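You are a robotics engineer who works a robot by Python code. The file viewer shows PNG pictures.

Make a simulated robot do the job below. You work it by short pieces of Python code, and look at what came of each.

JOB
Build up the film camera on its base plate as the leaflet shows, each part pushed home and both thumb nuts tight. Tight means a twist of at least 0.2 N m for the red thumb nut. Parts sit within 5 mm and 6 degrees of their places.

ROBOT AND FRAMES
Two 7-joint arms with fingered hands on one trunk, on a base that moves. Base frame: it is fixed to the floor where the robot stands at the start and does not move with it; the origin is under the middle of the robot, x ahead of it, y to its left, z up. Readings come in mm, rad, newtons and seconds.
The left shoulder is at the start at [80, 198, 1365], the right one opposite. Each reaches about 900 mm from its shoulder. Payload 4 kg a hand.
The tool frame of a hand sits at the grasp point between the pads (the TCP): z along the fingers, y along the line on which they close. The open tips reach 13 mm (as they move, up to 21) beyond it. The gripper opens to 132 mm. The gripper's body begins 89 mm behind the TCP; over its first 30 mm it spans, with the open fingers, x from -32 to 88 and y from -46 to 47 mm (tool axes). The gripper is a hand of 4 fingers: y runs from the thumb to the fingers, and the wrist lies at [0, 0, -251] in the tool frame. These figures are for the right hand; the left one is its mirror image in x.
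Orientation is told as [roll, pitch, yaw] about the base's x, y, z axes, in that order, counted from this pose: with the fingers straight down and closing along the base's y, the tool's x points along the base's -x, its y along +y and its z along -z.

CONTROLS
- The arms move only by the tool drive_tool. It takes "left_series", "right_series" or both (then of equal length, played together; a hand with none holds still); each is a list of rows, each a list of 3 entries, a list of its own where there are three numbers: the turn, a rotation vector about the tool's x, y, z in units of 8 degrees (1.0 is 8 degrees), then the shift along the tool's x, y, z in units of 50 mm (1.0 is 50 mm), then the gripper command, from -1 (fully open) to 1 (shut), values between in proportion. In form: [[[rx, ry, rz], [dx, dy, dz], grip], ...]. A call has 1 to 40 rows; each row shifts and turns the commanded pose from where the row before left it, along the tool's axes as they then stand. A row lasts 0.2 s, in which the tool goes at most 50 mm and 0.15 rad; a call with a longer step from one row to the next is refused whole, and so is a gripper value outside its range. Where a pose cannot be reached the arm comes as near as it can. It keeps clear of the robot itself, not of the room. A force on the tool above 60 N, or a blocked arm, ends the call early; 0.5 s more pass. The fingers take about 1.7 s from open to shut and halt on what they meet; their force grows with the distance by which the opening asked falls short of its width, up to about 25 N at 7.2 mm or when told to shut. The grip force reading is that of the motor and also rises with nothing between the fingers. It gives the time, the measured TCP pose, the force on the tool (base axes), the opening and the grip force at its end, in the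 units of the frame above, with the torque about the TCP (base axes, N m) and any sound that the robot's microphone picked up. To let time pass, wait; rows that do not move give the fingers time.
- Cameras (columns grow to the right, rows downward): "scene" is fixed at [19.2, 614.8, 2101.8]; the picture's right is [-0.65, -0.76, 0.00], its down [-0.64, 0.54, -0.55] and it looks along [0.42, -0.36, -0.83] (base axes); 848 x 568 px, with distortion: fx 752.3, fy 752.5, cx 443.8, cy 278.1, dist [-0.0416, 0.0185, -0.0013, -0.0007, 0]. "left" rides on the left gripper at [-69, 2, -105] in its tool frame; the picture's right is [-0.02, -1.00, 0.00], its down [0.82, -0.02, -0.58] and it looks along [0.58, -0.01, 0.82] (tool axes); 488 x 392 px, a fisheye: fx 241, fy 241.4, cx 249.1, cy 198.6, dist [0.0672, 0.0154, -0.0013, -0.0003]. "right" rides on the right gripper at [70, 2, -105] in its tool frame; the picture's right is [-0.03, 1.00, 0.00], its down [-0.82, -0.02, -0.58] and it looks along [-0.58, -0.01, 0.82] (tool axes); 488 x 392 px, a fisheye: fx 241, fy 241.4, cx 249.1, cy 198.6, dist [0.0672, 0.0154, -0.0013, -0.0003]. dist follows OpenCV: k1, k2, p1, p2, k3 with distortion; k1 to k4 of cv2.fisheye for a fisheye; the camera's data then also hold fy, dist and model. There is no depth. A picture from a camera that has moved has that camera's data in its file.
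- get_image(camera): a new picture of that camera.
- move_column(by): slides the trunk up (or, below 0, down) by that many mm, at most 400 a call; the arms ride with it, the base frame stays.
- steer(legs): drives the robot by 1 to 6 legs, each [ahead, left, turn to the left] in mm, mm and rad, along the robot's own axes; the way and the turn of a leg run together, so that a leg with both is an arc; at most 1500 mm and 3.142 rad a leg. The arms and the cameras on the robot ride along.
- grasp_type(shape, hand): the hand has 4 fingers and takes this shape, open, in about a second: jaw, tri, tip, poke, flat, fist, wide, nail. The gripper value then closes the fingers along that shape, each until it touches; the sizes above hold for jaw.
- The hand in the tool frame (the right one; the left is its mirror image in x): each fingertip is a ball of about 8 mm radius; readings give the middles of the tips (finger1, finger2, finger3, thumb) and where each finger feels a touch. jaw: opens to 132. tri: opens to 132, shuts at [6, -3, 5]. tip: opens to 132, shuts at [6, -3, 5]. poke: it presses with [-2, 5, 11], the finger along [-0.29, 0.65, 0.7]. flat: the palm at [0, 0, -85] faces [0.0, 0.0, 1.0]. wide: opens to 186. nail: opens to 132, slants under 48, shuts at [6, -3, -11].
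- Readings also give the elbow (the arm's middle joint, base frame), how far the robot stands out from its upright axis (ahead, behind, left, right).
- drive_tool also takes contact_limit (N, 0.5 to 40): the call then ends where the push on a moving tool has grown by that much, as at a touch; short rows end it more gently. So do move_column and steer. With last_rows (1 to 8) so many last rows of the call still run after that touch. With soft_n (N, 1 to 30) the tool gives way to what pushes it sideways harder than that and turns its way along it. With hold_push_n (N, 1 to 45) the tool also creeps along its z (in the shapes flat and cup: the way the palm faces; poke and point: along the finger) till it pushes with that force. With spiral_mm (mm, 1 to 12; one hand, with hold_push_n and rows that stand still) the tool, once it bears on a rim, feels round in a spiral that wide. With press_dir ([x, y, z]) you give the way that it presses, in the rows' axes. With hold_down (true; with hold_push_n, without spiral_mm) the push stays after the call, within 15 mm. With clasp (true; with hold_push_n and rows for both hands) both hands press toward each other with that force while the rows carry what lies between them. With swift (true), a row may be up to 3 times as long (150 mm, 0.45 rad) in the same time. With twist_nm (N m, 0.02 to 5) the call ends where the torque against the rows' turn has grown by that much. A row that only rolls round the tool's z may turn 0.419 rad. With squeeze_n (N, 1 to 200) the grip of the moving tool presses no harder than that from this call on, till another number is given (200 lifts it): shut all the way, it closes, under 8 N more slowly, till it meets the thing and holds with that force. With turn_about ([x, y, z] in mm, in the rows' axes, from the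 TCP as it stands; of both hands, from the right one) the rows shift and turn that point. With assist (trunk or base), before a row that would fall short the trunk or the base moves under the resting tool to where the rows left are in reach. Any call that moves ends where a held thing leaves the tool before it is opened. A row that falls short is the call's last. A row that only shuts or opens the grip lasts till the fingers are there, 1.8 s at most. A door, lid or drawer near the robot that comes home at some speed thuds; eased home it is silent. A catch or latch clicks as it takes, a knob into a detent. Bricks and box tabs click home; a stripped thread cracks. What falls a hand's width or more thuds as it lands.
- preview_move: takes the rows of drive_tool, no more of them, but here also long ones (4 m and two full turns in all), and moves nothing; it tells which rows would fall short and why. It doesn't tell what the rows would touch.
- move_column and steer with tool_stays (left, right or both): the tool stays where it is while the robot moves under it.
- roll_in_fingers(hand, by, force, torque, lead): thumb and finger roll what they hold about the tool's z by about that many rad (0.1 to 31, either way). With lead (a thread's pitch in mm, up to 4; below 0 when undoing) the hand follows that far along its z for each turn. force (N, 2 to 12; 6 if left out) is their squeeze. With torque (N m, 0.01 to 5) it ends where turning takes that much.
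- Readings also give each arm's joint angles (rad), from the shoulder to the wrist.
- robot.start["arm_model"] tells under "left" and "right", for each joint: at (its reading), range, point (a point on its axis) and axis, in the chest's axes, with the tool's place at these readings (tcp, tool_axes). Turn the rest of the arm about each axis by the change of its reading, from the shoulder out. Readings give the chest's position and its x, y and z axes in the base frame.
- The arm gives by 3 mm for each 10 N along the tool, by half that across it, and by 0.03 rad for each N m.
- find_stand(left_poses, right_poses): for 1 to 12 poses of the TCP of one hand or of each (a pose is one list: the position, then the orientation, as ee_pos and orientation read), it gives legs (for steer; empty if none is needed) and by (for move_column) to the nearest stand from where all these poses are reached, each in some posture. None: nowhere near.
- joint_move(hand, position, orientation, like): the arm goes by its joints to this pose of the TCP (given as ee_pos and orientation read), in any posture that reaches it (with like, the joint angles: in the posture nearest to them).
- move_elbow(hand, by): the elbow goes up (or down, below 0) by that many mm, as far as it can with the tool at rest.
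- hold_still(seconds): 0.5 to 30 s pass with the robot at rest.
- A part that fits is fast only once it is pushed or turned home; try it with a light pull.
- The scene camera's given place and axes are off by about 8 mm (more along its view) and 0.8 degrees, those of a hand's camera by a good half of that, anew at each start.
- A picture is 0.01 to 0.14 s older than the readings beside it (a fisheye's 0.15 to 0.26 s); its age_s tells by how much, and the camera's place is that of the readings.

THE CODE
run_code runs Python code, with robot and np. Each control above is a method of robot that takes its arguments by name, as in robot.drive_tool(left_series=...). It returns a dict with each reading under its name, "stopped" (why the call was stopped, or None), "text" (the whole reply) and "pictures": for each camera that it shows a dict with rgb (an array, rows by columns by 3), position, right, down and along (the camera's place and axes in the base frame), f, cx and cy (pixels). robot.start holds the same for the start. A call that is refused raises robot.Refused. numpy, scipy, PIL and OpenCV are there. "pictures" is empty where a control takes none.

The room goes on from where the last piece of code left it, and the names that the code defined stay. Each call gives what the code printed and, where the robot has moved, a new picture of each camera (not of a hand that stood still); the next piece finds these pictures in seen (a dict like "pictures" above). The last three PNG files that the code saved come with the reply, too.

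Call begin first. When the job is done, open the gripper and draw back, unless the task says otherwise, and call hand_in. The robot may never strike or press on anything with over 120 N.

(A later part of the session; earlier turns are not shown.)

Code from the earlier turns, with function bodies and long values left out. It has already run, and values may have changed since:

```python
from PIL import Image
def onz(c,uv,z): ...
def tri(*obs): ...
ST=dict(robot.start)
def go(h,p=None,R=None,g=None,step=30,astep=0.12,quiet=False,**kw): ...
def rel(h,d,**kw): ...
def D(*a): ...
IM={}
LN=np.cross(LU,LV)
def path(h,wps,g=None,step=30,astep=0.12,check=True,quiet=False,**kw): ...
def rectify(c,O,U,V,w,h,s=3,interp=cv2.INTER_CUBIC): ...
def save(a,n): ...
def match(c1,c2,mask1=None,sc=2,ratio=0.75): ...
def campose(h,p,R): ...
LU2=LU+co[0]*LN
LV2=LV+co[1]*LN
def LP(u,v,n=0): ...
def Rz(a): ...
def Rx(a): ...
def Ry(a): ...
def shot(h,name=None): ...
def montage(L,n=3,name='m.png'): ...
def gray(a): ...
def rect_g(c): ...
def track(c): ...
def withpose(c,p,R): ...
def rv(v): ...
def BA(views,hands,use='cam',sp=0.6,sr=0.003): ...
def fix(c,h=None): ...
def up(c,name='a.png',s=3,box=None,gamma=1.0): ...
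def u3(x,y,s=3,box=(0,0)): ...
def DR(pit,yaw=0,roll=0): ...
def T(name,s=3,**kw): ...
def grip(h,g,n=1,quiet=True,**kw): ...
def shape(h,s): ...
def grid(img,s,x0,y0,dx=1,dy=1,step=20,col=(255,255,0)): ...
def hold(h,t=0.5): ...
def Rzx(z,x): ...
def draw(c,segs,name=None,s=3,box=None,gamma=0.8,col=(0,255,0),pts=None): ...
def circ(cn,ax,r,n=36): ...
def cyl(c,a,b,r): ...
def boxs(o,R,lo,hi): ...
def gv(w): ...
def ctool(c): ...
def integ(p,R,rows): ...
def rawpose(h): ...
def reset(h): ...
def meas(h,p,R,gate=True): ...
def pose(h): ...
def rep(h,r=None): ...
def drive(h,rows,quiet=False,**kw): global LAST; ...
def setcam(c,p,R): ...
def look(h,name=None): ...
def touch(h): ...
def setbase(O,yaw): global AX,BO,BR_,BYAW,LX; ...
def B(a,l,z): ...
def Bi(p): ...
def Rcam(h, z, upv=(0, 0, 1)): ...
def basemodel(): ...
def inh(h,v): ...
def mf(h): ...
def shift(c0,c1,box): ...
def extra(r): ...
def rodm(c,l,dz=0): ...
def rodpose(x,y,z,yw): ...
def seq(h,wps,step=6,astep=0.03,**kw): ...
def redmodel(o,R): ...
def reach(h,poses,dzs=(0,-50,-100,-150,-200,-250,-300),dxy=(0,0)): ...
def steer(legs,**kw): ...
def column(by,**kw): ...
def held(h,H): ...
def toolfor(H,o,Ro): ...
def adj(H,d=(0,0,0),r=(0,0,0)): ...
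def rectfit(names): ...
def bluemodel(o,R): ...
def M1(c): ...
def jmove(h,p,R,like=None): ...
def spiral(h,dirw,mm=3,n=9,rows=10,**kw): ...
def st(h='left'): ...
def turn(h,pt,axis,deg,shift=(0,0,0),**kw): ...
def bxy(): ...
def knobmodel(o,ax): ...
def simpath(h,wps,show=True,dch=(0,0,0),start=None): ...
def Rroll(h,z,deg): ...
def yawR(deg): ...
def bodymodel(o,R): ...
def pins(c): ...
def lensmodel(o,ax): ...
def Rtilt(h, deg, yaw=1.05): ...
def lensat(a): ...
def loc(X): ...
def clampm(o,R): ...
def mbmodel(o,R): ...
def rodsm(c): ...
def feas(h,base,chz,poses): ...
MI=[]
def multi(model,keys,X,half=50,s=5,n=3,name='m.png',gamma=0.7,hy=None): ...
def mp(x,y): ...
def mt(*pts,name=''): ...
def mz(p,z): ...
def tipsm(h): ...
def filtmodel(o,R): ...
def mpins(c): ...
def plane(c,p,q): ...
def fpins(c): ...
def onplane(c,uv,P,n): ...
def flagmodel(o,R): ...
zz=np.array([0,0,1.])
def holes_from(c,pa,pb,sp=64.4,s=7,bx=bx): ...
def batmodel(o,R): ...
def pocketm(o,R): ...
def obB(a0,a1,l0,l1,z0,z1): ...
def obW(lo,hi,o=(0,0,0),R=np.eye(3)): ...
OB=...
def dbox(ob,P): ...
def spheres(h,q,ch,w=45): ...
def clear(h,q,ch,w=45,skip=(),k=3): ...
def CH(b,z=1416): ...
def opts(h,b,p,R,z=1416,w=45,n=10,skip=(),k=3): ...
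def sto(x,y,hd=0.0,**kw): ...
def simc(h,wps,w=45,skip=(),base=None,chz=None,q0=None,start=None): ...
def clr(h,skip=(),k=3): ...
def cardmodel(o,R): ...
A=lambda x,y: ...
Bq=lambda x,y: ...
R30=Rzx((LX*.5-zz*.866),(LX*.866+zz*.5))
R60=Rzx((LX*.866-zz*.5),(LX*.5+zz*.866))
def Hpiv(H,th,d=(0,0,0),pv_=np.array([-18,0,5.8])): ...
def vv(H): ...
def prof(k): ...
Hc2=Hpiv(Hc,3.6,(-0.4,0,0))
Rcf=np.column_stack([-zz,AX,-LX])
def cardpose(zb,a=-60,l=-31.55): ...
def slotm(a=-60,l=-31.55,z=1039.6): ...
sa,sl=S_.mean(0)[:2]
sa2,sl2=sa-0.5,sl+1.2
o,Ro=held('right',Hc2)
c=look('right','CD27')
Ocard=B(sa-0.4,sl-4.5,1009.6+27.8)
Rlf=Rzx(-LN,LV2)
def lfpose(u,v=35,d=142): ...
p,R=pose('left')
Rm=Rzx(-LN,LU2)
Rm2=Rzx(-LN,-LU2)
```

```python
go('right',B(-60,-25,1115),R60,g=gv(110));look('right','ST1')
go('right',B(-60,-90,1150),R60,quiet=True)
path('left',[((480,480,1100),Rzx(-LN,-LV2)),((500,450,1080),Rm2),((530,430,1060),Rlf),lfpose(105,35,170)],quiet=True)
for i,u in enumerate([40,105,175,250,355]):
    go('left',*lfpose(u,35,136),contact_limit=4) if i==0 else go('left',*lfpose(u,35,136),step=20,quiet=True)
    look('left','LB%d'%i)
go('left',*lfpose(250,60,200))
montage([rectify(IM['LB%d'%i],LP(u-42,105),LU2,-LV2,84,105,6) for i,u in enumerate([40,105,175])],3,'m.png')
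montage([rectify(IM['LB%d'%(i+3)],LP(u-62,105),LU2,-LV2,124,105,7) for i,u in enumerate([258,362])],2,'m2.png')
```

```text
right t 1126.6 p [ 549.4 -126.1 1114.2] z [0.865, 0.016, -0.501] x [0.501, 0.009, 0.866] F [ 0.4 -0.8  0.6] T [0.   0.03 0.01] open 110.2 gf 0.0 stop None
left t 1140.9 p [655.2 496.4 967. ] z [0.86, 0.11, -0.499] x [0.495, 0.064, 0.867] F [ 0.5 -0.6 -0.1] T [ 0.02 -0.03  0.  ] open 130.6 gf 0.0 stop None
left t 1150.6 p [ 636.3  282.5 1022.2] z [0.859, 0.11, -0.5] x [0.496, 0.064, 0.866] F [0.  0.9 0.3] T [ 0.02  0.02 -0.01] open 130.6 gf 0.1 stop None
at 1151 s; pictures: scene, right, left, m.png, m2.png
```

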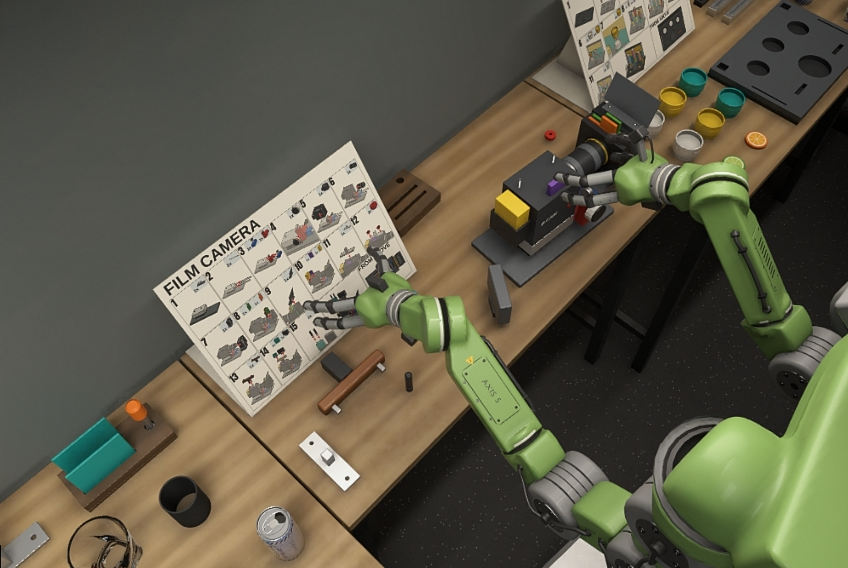

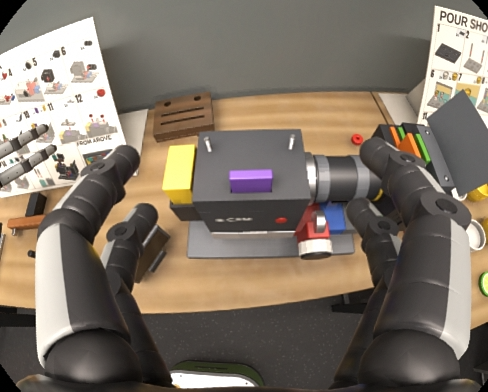

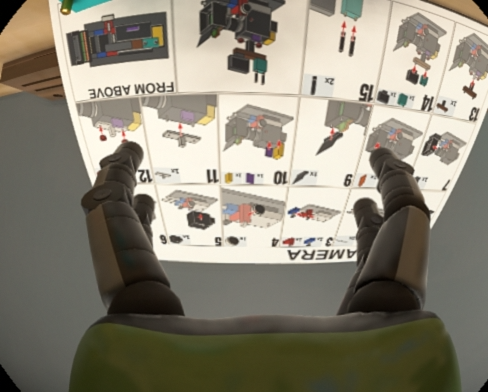

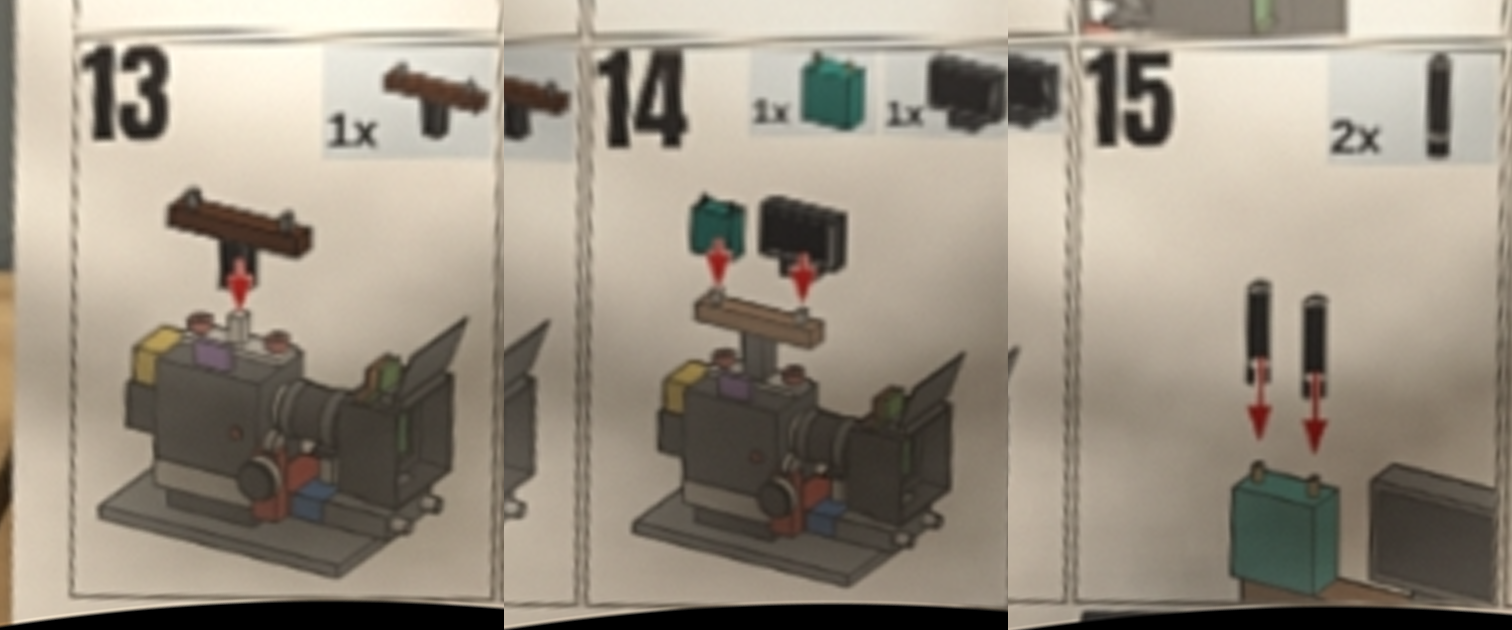

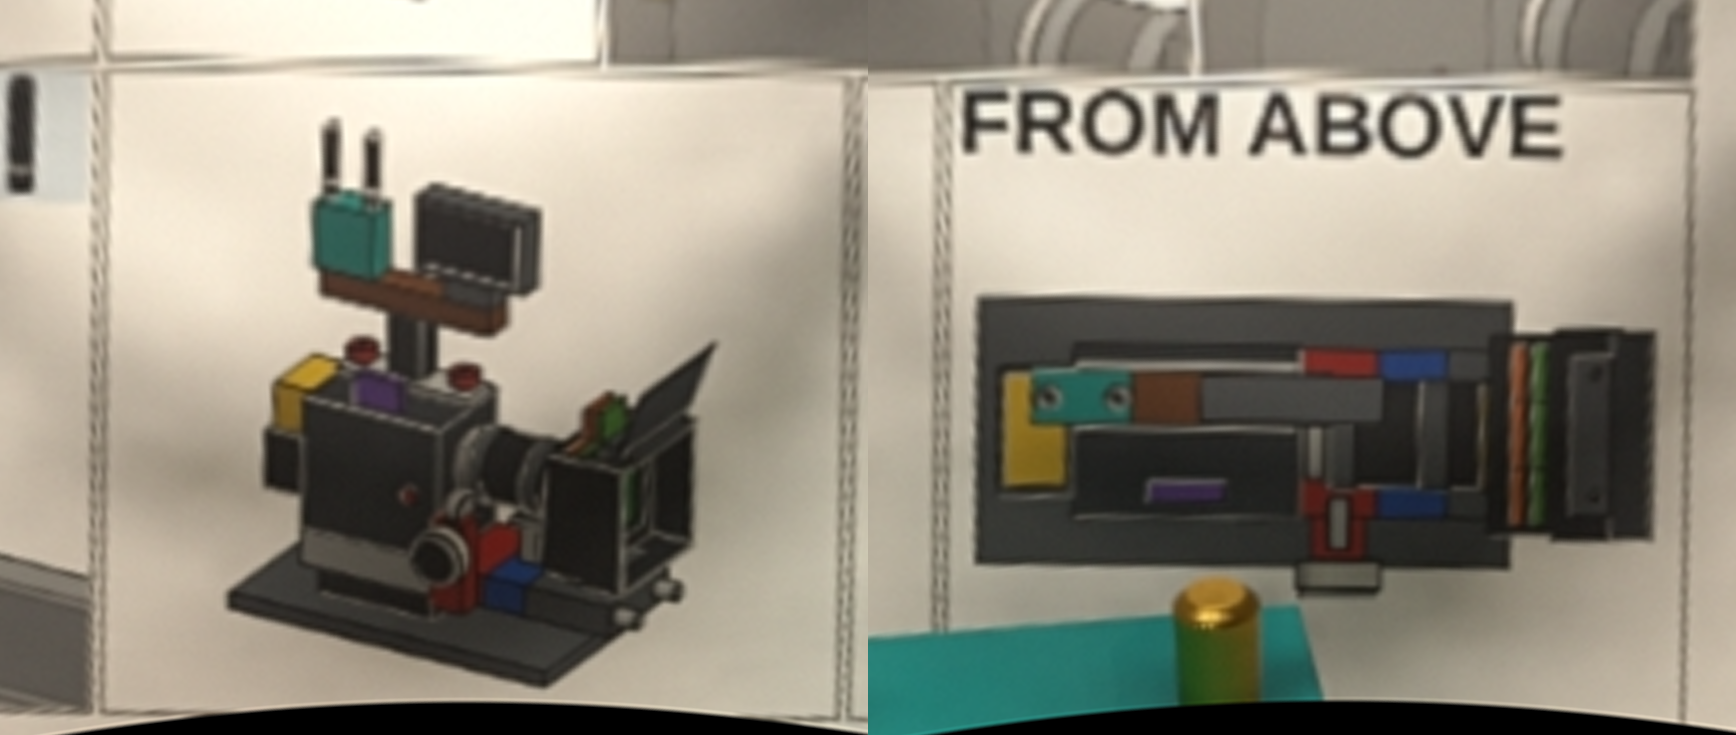

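```python
RLP=Rzx(np.array([0.75,0.1,-0.65]),np.array([0.65,0.08,0.76]))
W=[((500,400,1100),RLP),((400,470,1130),RLP)];simc('left',W,130);path('left',W,quiet=True)
column(115);clr('left');clr('right')
W=[((500,-90,1200),R30),((500,-60,1150),D(0,0,-130)),((480,-20,1120),D(0,0,-60)),((470,20,1100),D(0,0,5))];simc('right',W,110)
```

```text
[ 0.36 -0.29  1.13  1.58  0.8  -1.93 -1.1 ] err 0.0 m6 1.34 [(86, 'teal', 'f-18tip'), (92, 'ant2', 'cam'), (94, 'teal', 'f-18')]
[ 0.73 -0.47  1.31  1.69  1.2  -2.16 -1.16] err 0.0 m6 1.99 [(120, 'can', 'f-18tip'), (126, 'can', 'f-18'), (153, 'can', 'f+18tip')]
chest [-76.8, 61.1, 1413.2] stop None
left t 1155.7 p [ 399.9  471.9 1242.2] z [0.751, 0.095, -0.653] x [0.649, 0.076, 0.757] F [-0.2  0.  -0.8] T [0.02 0.03 0.01] open 130.6 gf 0.1 stop None
right t 1155.7 p [ 482.7 -126.8 1262.8] z [0.866, 0.012, -0.5] x [0.5, 0.009, 0.866] F [-1.  -0.2 -0.4] T [-0.01 -0.01  0.01] open 110.2 gf 0.1 stop None
left [ 0.74 -0.46  1.31  1.68  1.22 -2.18 -1.16] [(234, 'can', 'f-18tip'), (244, 'can', 'f-18'), (263, 'can', 'cam')]
right [-0.02 -0.83  1.59  1.58  0.45 -1.54  2.02] [(186, 'card', 'f-18tip'), (189, 'flag', 'f-18tip'), (196, 'flag', 'f-18')]
[-0.12 -0.31  1.63  0.96  0.72 -2.19  2.42] err 0.0 m6 1.72 [(123, 'card', 'f-18tip'), (132, 'card', 'f+18tip'), (139, 'card', 'f-18')]
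[-0.15  0.3   1.39  0.31  1.12 -2.66  1.97] err 0.0 m6 2.25 [(71, 'card', 'f-18tip'), (74, 'card', 'f+18tip'), (80, 'stud1', 'f+18tip')]
[-0.24  0.21  1.23  0.62  1.27 -2.83  0.98] err 0.0 m6 2.68 [(65, 'card', 'f-18tip'), (71, 'bat', 'f-18tip'), (71, 'stud1', 'f-18tip')]
[-0.32  0.21  1.1   0.74  1.27 -2.83 -0.07] err 0.0 m6 2.83 [(62, 'bat', 'f-18tip'), (62, 'body', 'f-18tip'), (75, 'body', 'f-18')]
at 1156 s; pictures: scene, right, left
```

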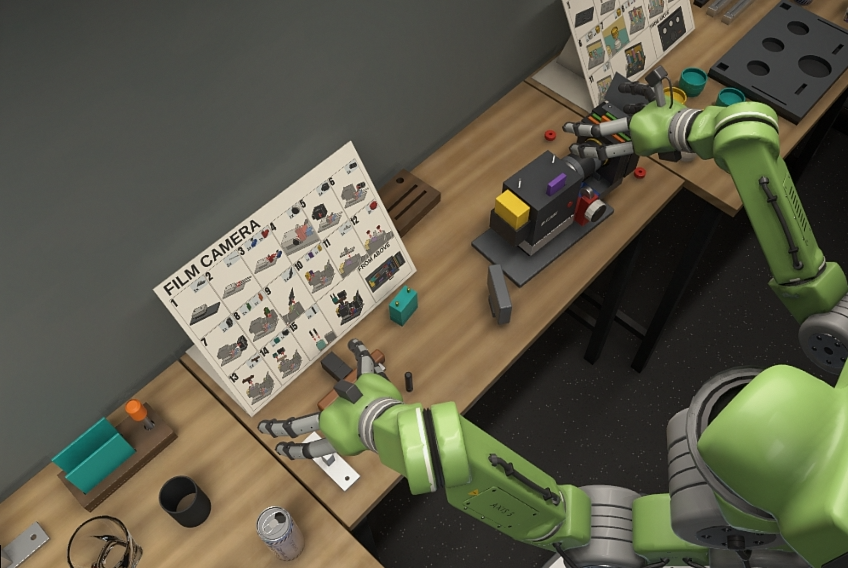

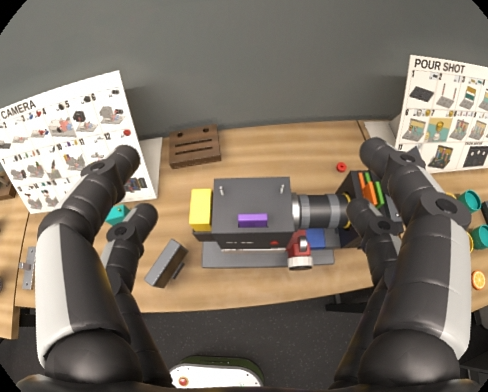

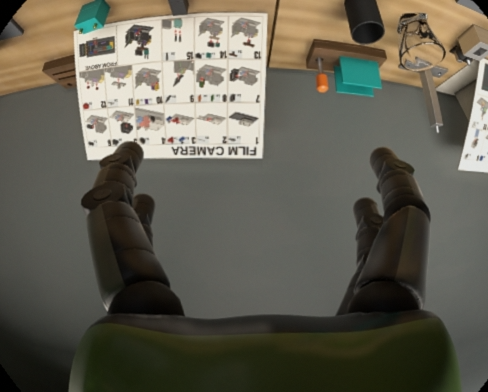

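```python
c=look('left','LF2');X,er=tri((IM['LF1'],u3(145,487)),(c,np.array([437.,127.])));print('post top',X,er)
OB['post']=obW((X[0]-30,X[1]-30,860),(X[0]+30,X[1]+30,X[2]+10))
W=[((510,-90,1200),R30),((520,-60,1150),D(0,0,-130)),((510,-20,1130),D(0,0,-60)),((500,0,1100),D(0,0,5))]
path('right',W,g=gv(60));clr('right')
q=np.array(ST['left_joint angles']);print(clear('left',q,CH((-40,380)),130))
opts('right',(-40,380),np.array([447,468,895.]),D(0,0,5.4),w=40,skip=('plate',))
```

```text
post top [ 666.96  967.22 1034.54] [[-0.1, -0.0], [-0.0, -0.1]]
right t 1163.8 p [ 500.3    0.4 1101.3] z [-0.002, -0.003, -1.0] x [-0.996, -0.087, 0.002] F [-0.7  0.3  0.4] T [-0.01 -0.02 -0.01] open 59.5 gf 0.1 stop None
right [-0.27  0.28  1.11  0.56  1.04 -2.58 -0.34] [(53, 'bat', 'f-18tip'), (58, 'body', 'f-18tip'), (69, 'bat', 'f+18tip')]
[(209, 'can', 'elbow'), (217, 'can', 'fore'), (264, 'can', 'f-18tip')]
   right (-40, 380) [-0.61  0.25  0.62  0.74  0.64 -1.96 -0.41] [(22, 'table', 'f-18tip'), (23, 'table', 'f+18tip'), (39, 'table', 'f-18')]
   right (-40, 380) [-0.61  0.2   0.8   0.54  0.6  -1.87 -0.46] [(22, 'table', 'f-18tip'), (23, 'table', 'f+18tip'), (39, 'table', 'f-18')]
   right (-40, 380) [-0.61  0.19  0.99  0.27  0.54 -1.74 -0.52] [(22, 'table', 'f-18tip'), (23, 'table', 'f+18tip'), (39, 'table', 'f-18')]
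at 1164 s; pictures: scene, right
```

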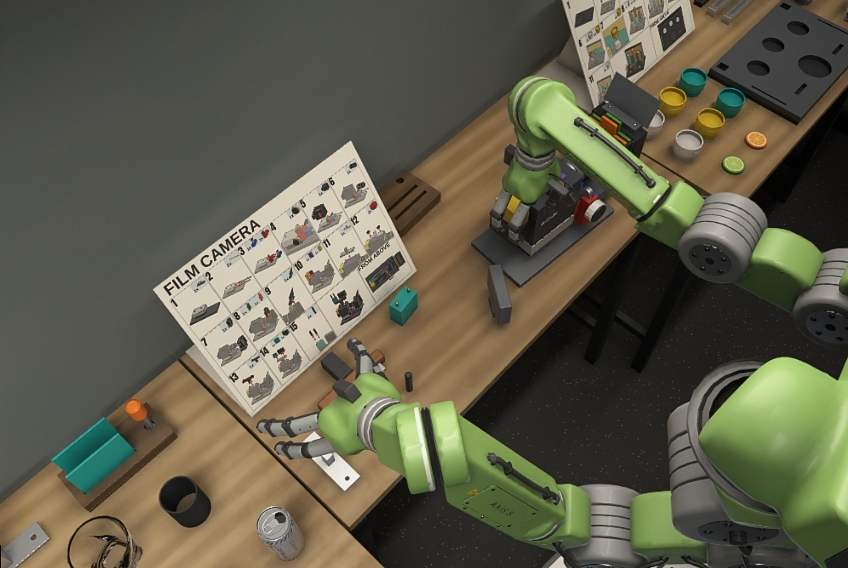

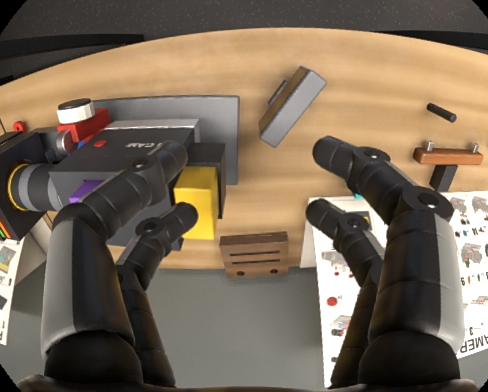

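```python
look('right','MO2')
sto(-40,380);look('right','PL0')
R5=D(0,0,5.4)
path('right',[((520,400,1000),R5)],quiet=True);look('right','PL1')
path('right',[((490,440,950),R5)],quiet=True);look('right','PL2')
path('right',[((447,468,935),R5)],g=gv(40),quiet=True);c=look('right','PL3');clr('right');clr('left')
def platemodel(o,R,L=57.5,W=18,T=9,pg=7.5,ph=27):
    S=boxs(o,R,(-L,-W,-T),(L,W,0))+boxs(o,R,(-pg,-pg,0),(pg,pg,ph))
    return S+[circ(o+R@[s*45,0,0],R[:,2],3.6) for s in(-1,1)]
Opl=np.array([465.3,469.9,869]);Rpl=Rz(5.4)
multi(platemodel(Opl,Rpl),['PL1','PL2','PL3'],Opl,half=55,s=5,hy=105)
```

```text
base [-39.9, 376.1, -0.007] chest [-35.8, 380.2, 1426.3] stop None
left t 1167.2 p [ 440.   791.8 1243.4] z [0.751, 0.091, -0.654] x [0.65, 0.076, 0.757] F [-0.3  0.2  0.1] T [-0.02  0.01 -0.03] open 130.6 gf 0.1 stop None
right t 1167.2 p [ 538.9  317.7 1103.2] z [-0.003, -0.005, -1.0] x [-0.996, -0.085, 0.003] F [0.2 0.9 0. ] T [-0.02 -0.03 -0.02] open 59.5 gf 0.2 stop None
right [-0.62  0.18  0.78  0.74  0.71 -2.09 -0.34] [(25, 'plate', 'f+18tip'), (26, 'plate', 'f-18tip'), (44, 'plate', 'f+18')]
left [ 0.74 -0.42  1.25  1.72  1.24 -2.21 -1.13] [(206, 'can', 'elbow'), (214, 'can', 'fore'), (272, 'can', 'f-18tip')]
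at 1173 s; pictures: scene, right, left, m.png
```

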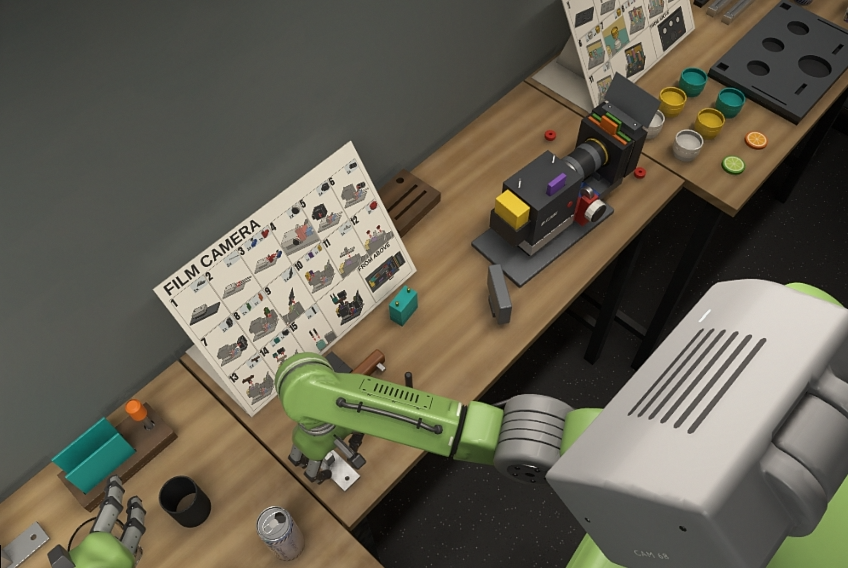

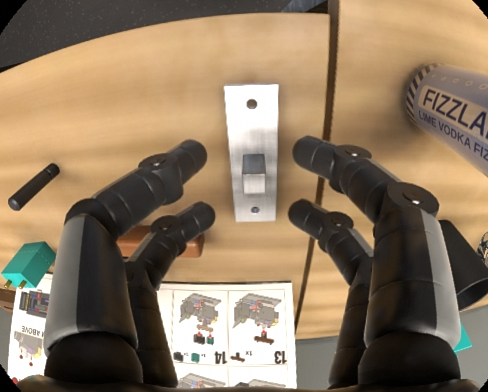

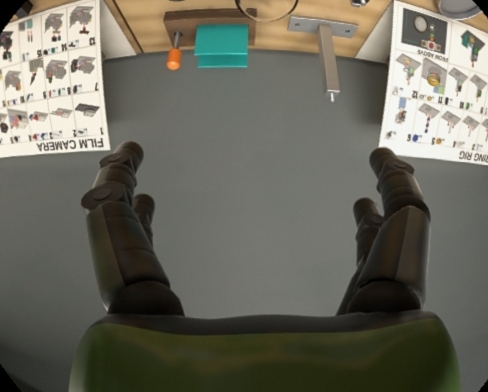

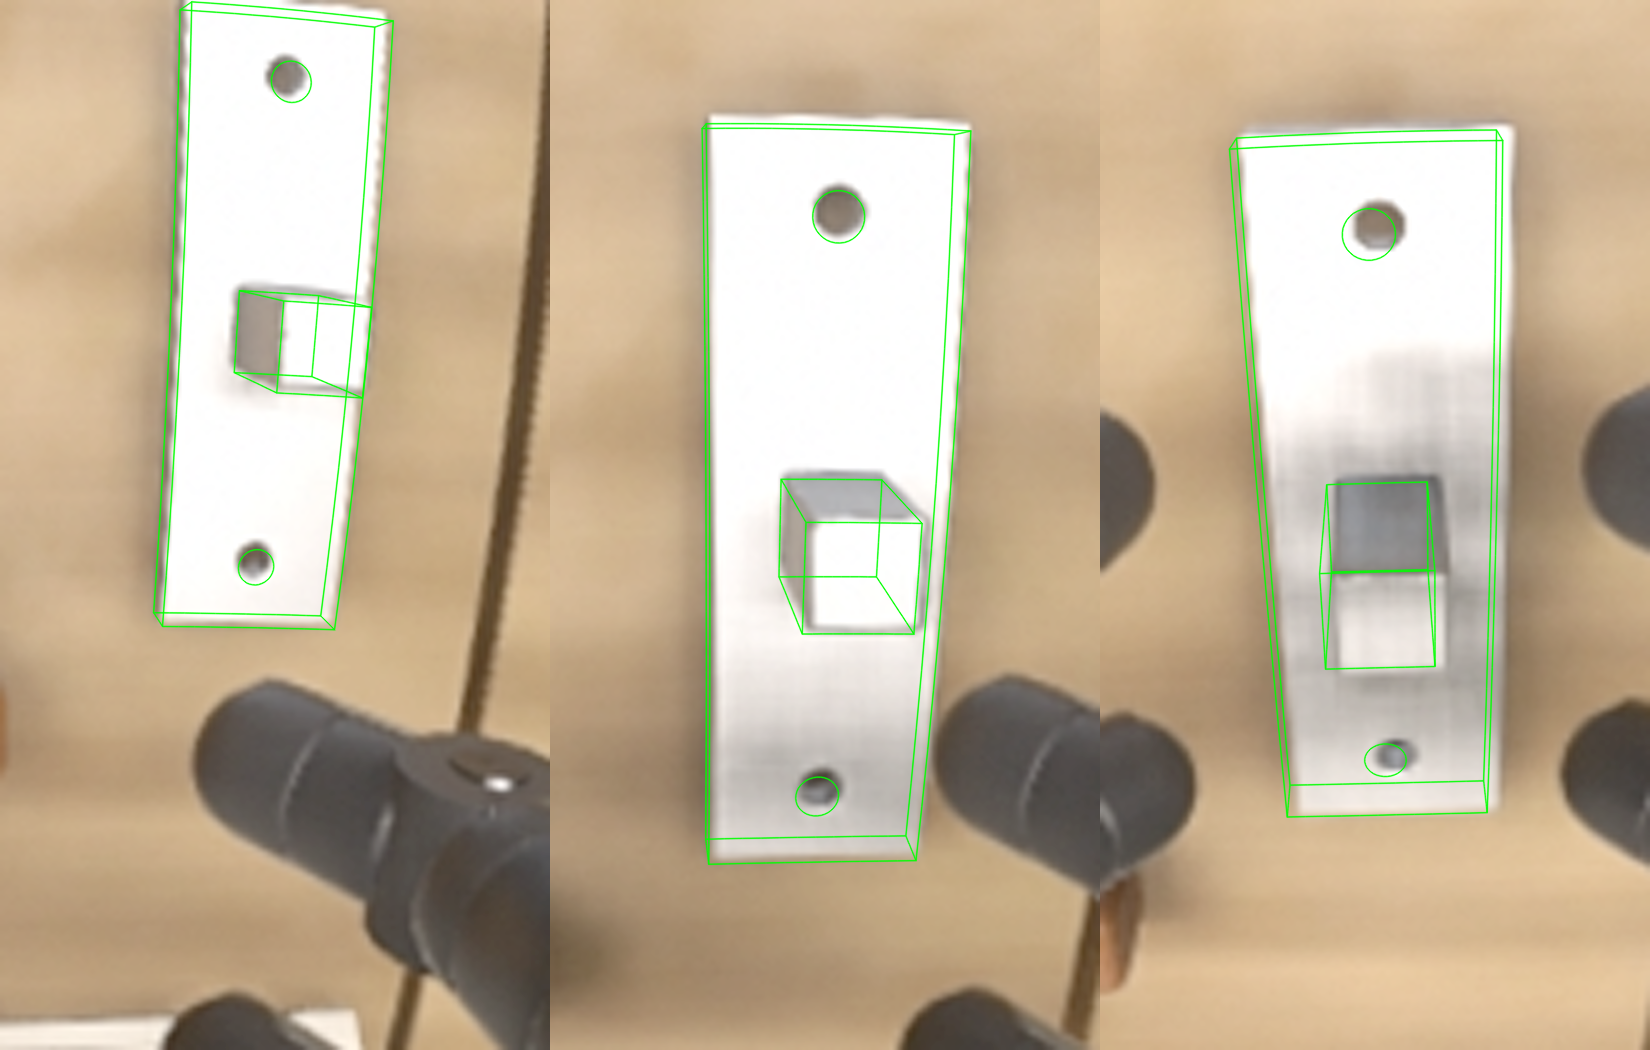

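```python
h1=mt((287,76),(840,211),(1379,225),name='h1');h2=mt((253,560),(821,788),(1395,754),name='h2')
g1=mt((284,297),(808,520),(1334,573),name='pegTL');g2=mt((278,388),(808,630),(1339,671),name='pegBL');g3=mt((928,520),(1448,571),name='pegTR')
print(np.linalg.norm(h1-h2),(h1+h2)/2)
c=IM['PL3'];a=onz(*mp(1379,225),867.5);b=onz(*mp(1395,754),867.5);print(a,b,np.linalg.norm(a-b),np.degrees(np.arctan2(*(b-a)[1::-1])))
```

```text
h1 [419.6 466.5 865.3] e 0.8
h2 [509.8 475.1 866.6] e 0.9
pegTL [458.5 462.7 894.9] e 1.5
pegBL [473.1 464.1 895.9] e 1.3
pegTR [457.  478.  895.8] e 0.7
90.61031894319426 [464.68 470.79 865.98]
[419.49 467.04 867.5 ] [509.86 475.88 867.5 ] 90.80802538442008 5.583813127355428
at 1173 s; pictures: none, as the robot has not moved
```

```python
def platemodel(o,R,L=57.7,W=18,T=6,pg=7.5,ph=29):
    S=boxs(o,R,(-L,-W,-T),(L,W,0))+boxs(o,R,(-pg,-pg,0),(pg,pg,ph))
    return S+[circ(o+R@[s*45.2,0,0],R[:,2],3.6) for s in(-1,1)]
Opl=np.array([464.7,471.4,866.8]);Rpl=Rz(5.6);R5=D(0,0,5.6)
pp=np.array([Opl[0],Opl[1],887])+R5@[18,0,-5.5]
go('right',pp+[0,0,20],R5,g=gv(30),step=10);go('right',pp,R5,step=5,contact_limit=3);go('right',pp,R5)
c=look('right','PL4');a1=draw(c,platemodel(Opl,Rpl),None,4,(170,70,330,300),0.9)
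grip('right',gv(7),3,squeeze_n=7);rep('right');print(touch('right'))
grip('right',gv(2),3);rep('right');print(touch('right'));mf('right')
c=look('right','PL5');p,R=pose('right');Hp=(R.T@(Opl-p),R.T@Rpl);print(Hp);a2=draw(c,platemodel(Opl,Rpl),None,4,(170,70,330,300),0.9)
rel('right',[0,0,15],step=5);mf('right');c=look('right','PL6');a3=draw(c,platemodel(*held('right',Hp)),None,4,(170,70,330,300),0.9);montage([a1,a2,a3],3);print(touch('right'))
```

```text
right t 1175.0 p [446.7 469.6 912.3] z [0.0, -0.001, -1.0] x [-0.995, -0.097, -0.0] F [-1.   0.5 -0.5] T [-0.03  0.01  0.02] open 30.3 gf 0.1 stop None
right t 1176.1 p [446.8 469.6 892.7] z [-0.002, -0.002, -1.0] x [-0.995, -0.103, 0.002] F [-0.7  0.5  0.1] T [-0.01  0.    0.  ] open 30.4 gf 0.1 stop None
right t 1176.6 p [446.8 469.6 892.7] z [0.001, 0.002, -1.0] x [-0.995, -0.096, -0.001] F [-0.2  0.3 -0.4] T [-0.02 -0.01  0.02] open 30.4 gf 0.0 stop None
right t 1178.4 p [446.7 469.3 892.9] z [0.002, 0.003, -1.0] x [-0.996, -0.094, -0.002] F [ 0.6  0.1 -0.7] T [-0.04  0.    0.02] open 11.8 gf 6.7 stop None
{'right_touch': [None, [-18.6, 7.1, 4.7], [-18.5, -9.2, 5.0], None]}
right t 1184.0 p [446.8 469.3 893. ] z [0.002, 0.003, -1.0] x [-0.996, -0.094, -0.003] F [-0.1 -0.4 -0.9] T [0.02 0.02 0.02] open 12.6 gf 7.1 stop None
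{'right_touch': [None, [-18.4, 7.3, 5.0], [-18.3, -9.2, 4.4], None]}
meanF [ 0.08 -0.03 -1.04] T [-0.01  0.01 -0.01] B [-656.9 -116.5  893. ]
(array([-18.08,   0.55,  26.34]), array([[-1.,  0., -0.],
       [ 0.,  1.,  0.],
       [ 0.,  0., -1.]]))
right t 1186.6 p [446.7 469.2 908.1] z [0.003, 0.003, -1.0] x [-0.996, -0.093, -0.003] F [-0.6  0.5 -0.2] T [-0.02  0.01  0.02] open 12.6 gf 6.8 stop None
meanF [-0.13  0.05 -1.48] T [ 0.02  0.02 -0.02] B [-656.7 -116.6  908.1]
{'right_touch': [None, [-18.7, 7.6, 5.2], [-18.2, -9.4, 5.0], None]}
at 1188 s; pictures: scene, right, m.png
```

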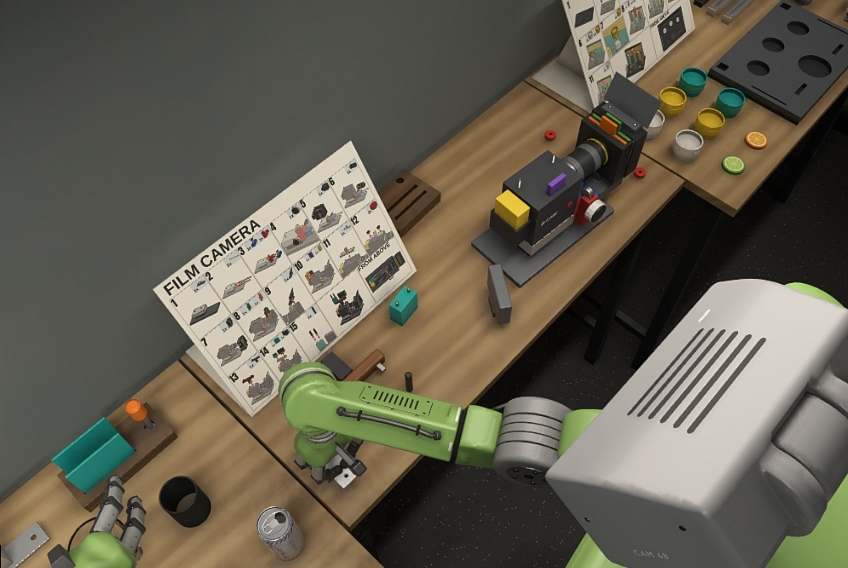

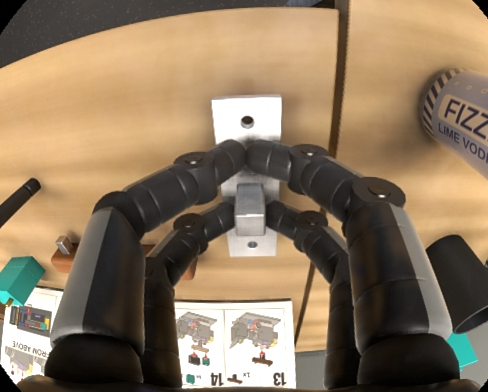

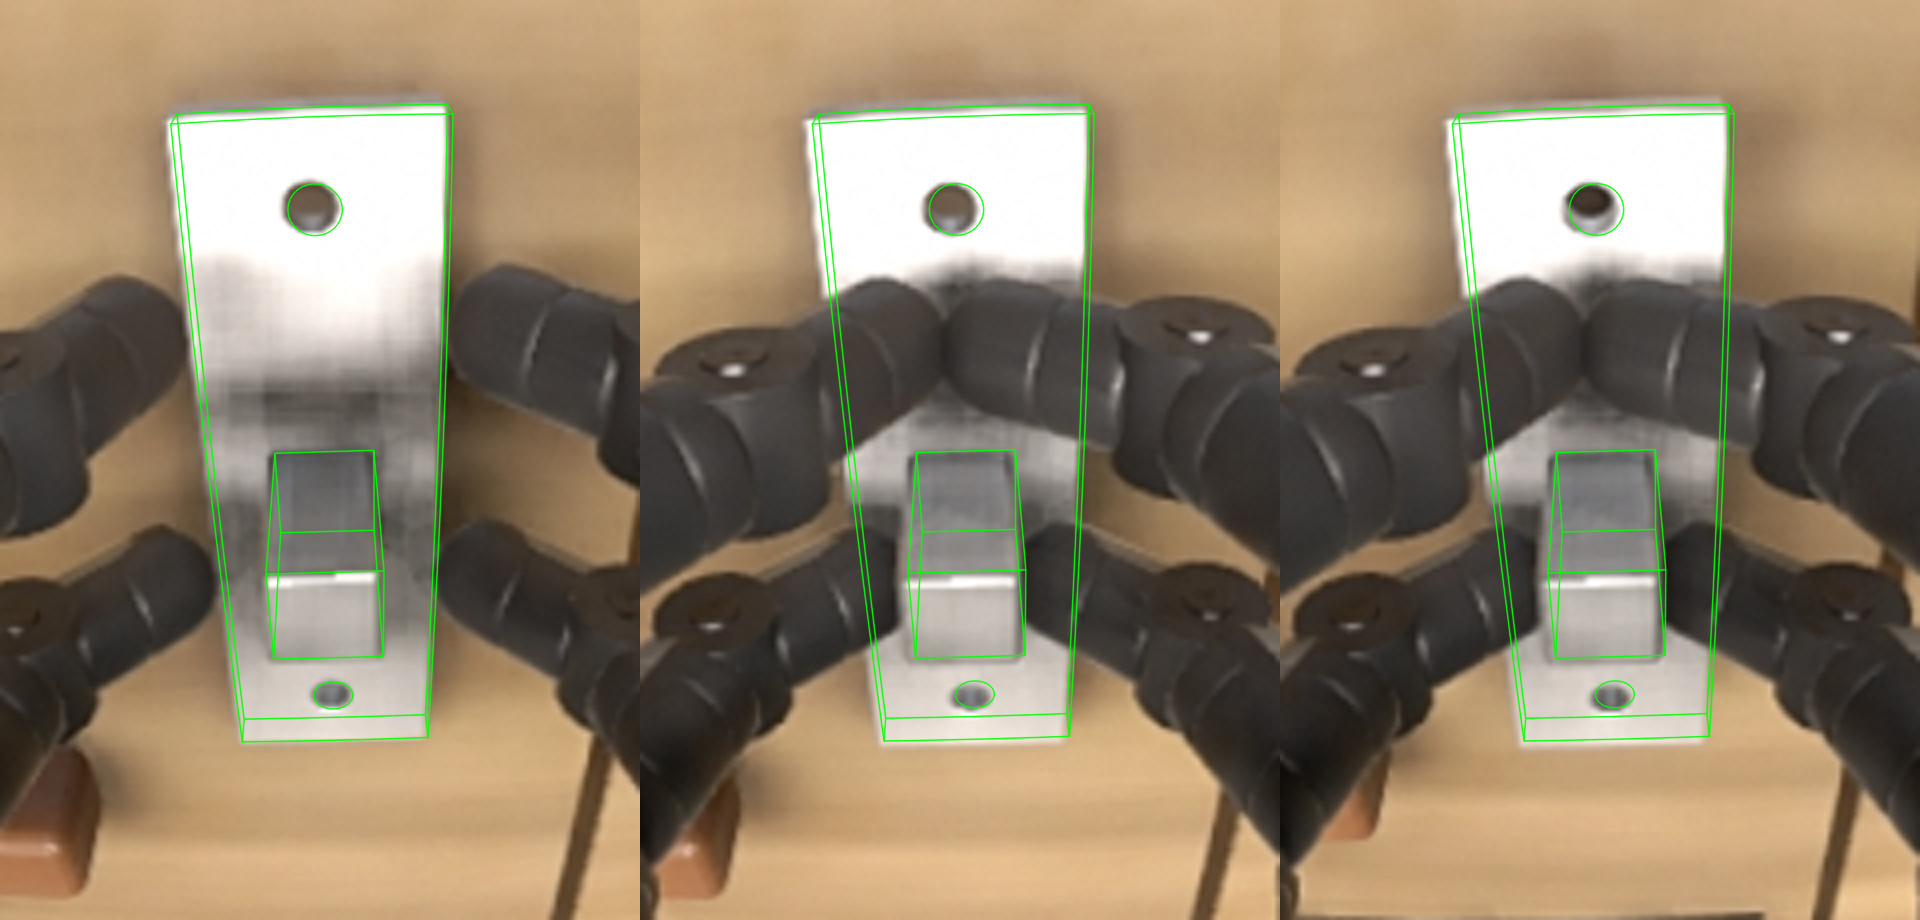

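```python
Hp=(Hp[0]+[0,-0.65,0],Hp[1])
W=[((460,468,1000),R5),((510,470,1120),D(0,0,-10))];simc('right',W,12,('plate',));path('right',W,step=25,quiet=True);print(touch('right'))
del OB['plate']
sto(-10,-70);clr('left');clr('right');print(touch('right'))
Rplf=np.column_stack([AX,LX,zz]);print(np.linalg.det(Rplf))
def platepose(zb,a=-60,l=16.7,yaw=0): return toolfor(Hp,B(a,l,zb+6),Rz(yaw)@Rplf)
W=[((580,-20,1125),D(0,0,-60)),platepose(1085,-85),platepose(1075)];simc('right',W+[platepose(1040)],12)
```

```text
[-0.6   0.21  0.92  0.69  0.83 -2.29 -0.24] err 0.0 m6 2.10 [(54, 'can', 'f+18'), (62, 'handle', 'f-18tip'), (66, 'table', 'f+18tip')]
[-0.55  0.51  1.03  0.38  0.98 -2.49  0.13] err 0.0 m6 2.35 [(99, 'can', 'f+18tip'), (102, 'can', 'f+18'), (130, 'can', 'f-18tip')]
{'right_touch': [None, [-17.8, 7.1, 5.3], [-17.2, -9.3, 5.3], None]}
base [-11.3, -62.0, -0.0] chest [-4.9, -62.4, 1414.6] stop None
left t 1209.5 p [ 472.   346.4 1243.8] z [0.752, 0.095, -0.652] x [0.648, 0.073, 0.758] F [ 0.3 -1.3  0.6] T [0.02 0.   0.  ] open 130.6 gf 0.0 stop None
right t 1209.5 p [ 541.5   26.5 1121. ] z [-0.0, 0.003, -1.0] x [-0.985, 0.173, 0.001] F [-0.2 -0.5 -1.2] T [ 0.03  0.   -0.03] open 12.6 gf 7.1 stop None
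left [ 0.74 -0.42  1.25  1.72  1.24 -2.21 -1.13] [(272, 'can', 'f-18tip'), (278, 'can', 'f-18'), (301, 'ant2', 'f-18tip')]
right [-0.55  0.5   1.05  0.37  0.98 -2.49  0.13] [(77, 'bat', 'f-18tip'), (81, 'bat', 'f+18tip'), (90, 'bat', 'f-18')]
{'right_touch': [None, [-17.8, 7.1, 5.3], [-17.2, -9.3, 5.3], None]}
1.0
[-0.45  0.59  1.07  0.19  0.88 -2.35  0.8 ] err 0.0 m6 2.35 [(61, 'stud1', 'f-18tip'), (71, 'bat', 'f-18tip'), (74, 'bat', 'f+18tip')]
[-0.34  0.5   1.2   0.13  0.84 -2.31  1.17] err 0.0 m6 2.31 [(46, 'card', 'f-18tip'), (46, 'stud1', 'f+18tip'), (46, 'stud1', 'f-18tip')]
[-0.29  0.44  1.23  0.16  0.84 -2.31  1.12] err 0.0 m6 2.31 [(35, 'stud1', 'f+18tip'), (38, 'card', 'f-18tip'), (40, 'card', 'f+18tip')]
[-0.29  0.4   1.17  0.21  0.79 -2.23  1.07] err 0.0 m6 2.23 [(5, 'stud1', 'f+18tip'), (17, 'card', 'f-18'), (19, 'body', 'f+18tip')]
at 1210 s; pictures: scene, right, left
```

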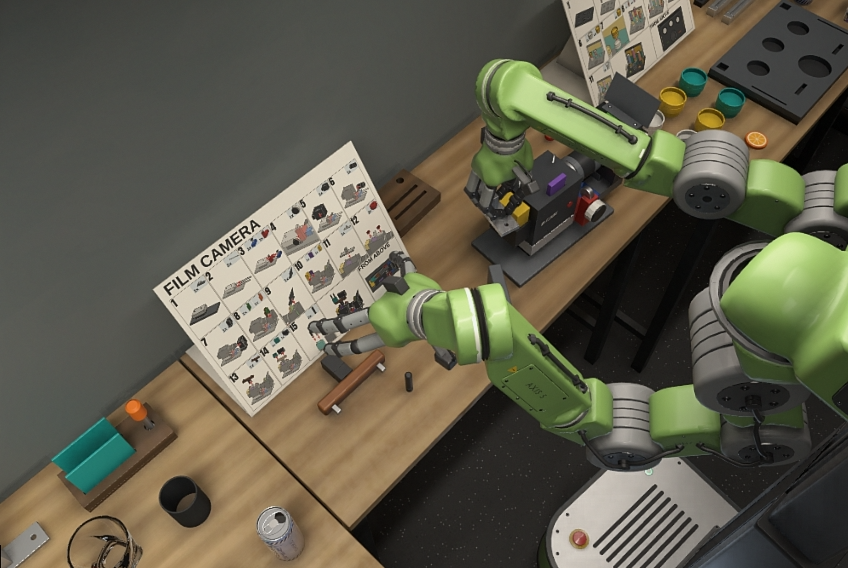

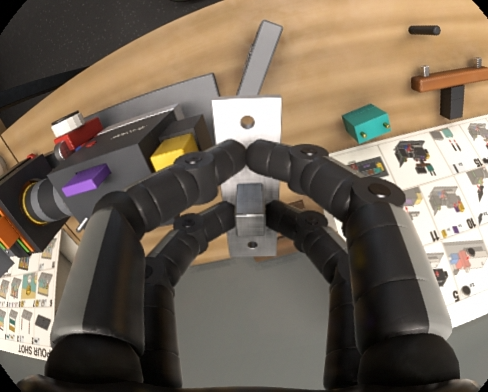

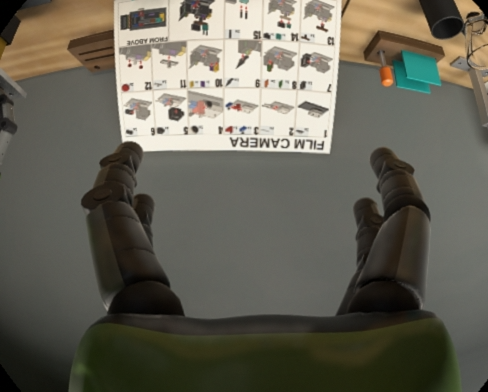

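```python
path('right',[((580,-20,1125),D(0,0,-60)),platepose(1085,-85,42),platepose(1068,-60,42)],step=22);go('right',*platepose(1068,-60,42),quiet=True);c=look('right','PL7')
ST1=np.array([-105,16.7]);ST2=np.array([-15,16.7])
def studm(z1=1061):
    S=[]
    for s in(ST1,ST2): S+=[circ(B(s[0],s[1],1039.6),zz,3),circ(B(s[0],s[1],z1),zz,3)]
    return S
multi(studm(),['CD27','ST1','PL7'],B(-105,16.7,1050),half=25,s=10,name='m1.png')
a=np.array(Image.open('m1.png'));MI1=list(MI)
multi(studm(),['CD27','ST1','PL7'],B(-15,16.7,1050),half=25,s=10,name='m2.png')
up(c,'a.png',3)
```

```text
right t 1215.1 p [ 616.3 -105.9 1099.2] z [0.001, 0.0, -1.0] x [-0.012, 1.0, 0.0] F [ 0.3 -0.2 -1. ] T [ 0.   -0.02 -0.02] open 12.6 gf 7.2 stop None
at 1217 s; pictures: scene, right, m1.png, m2.png, a.png
```

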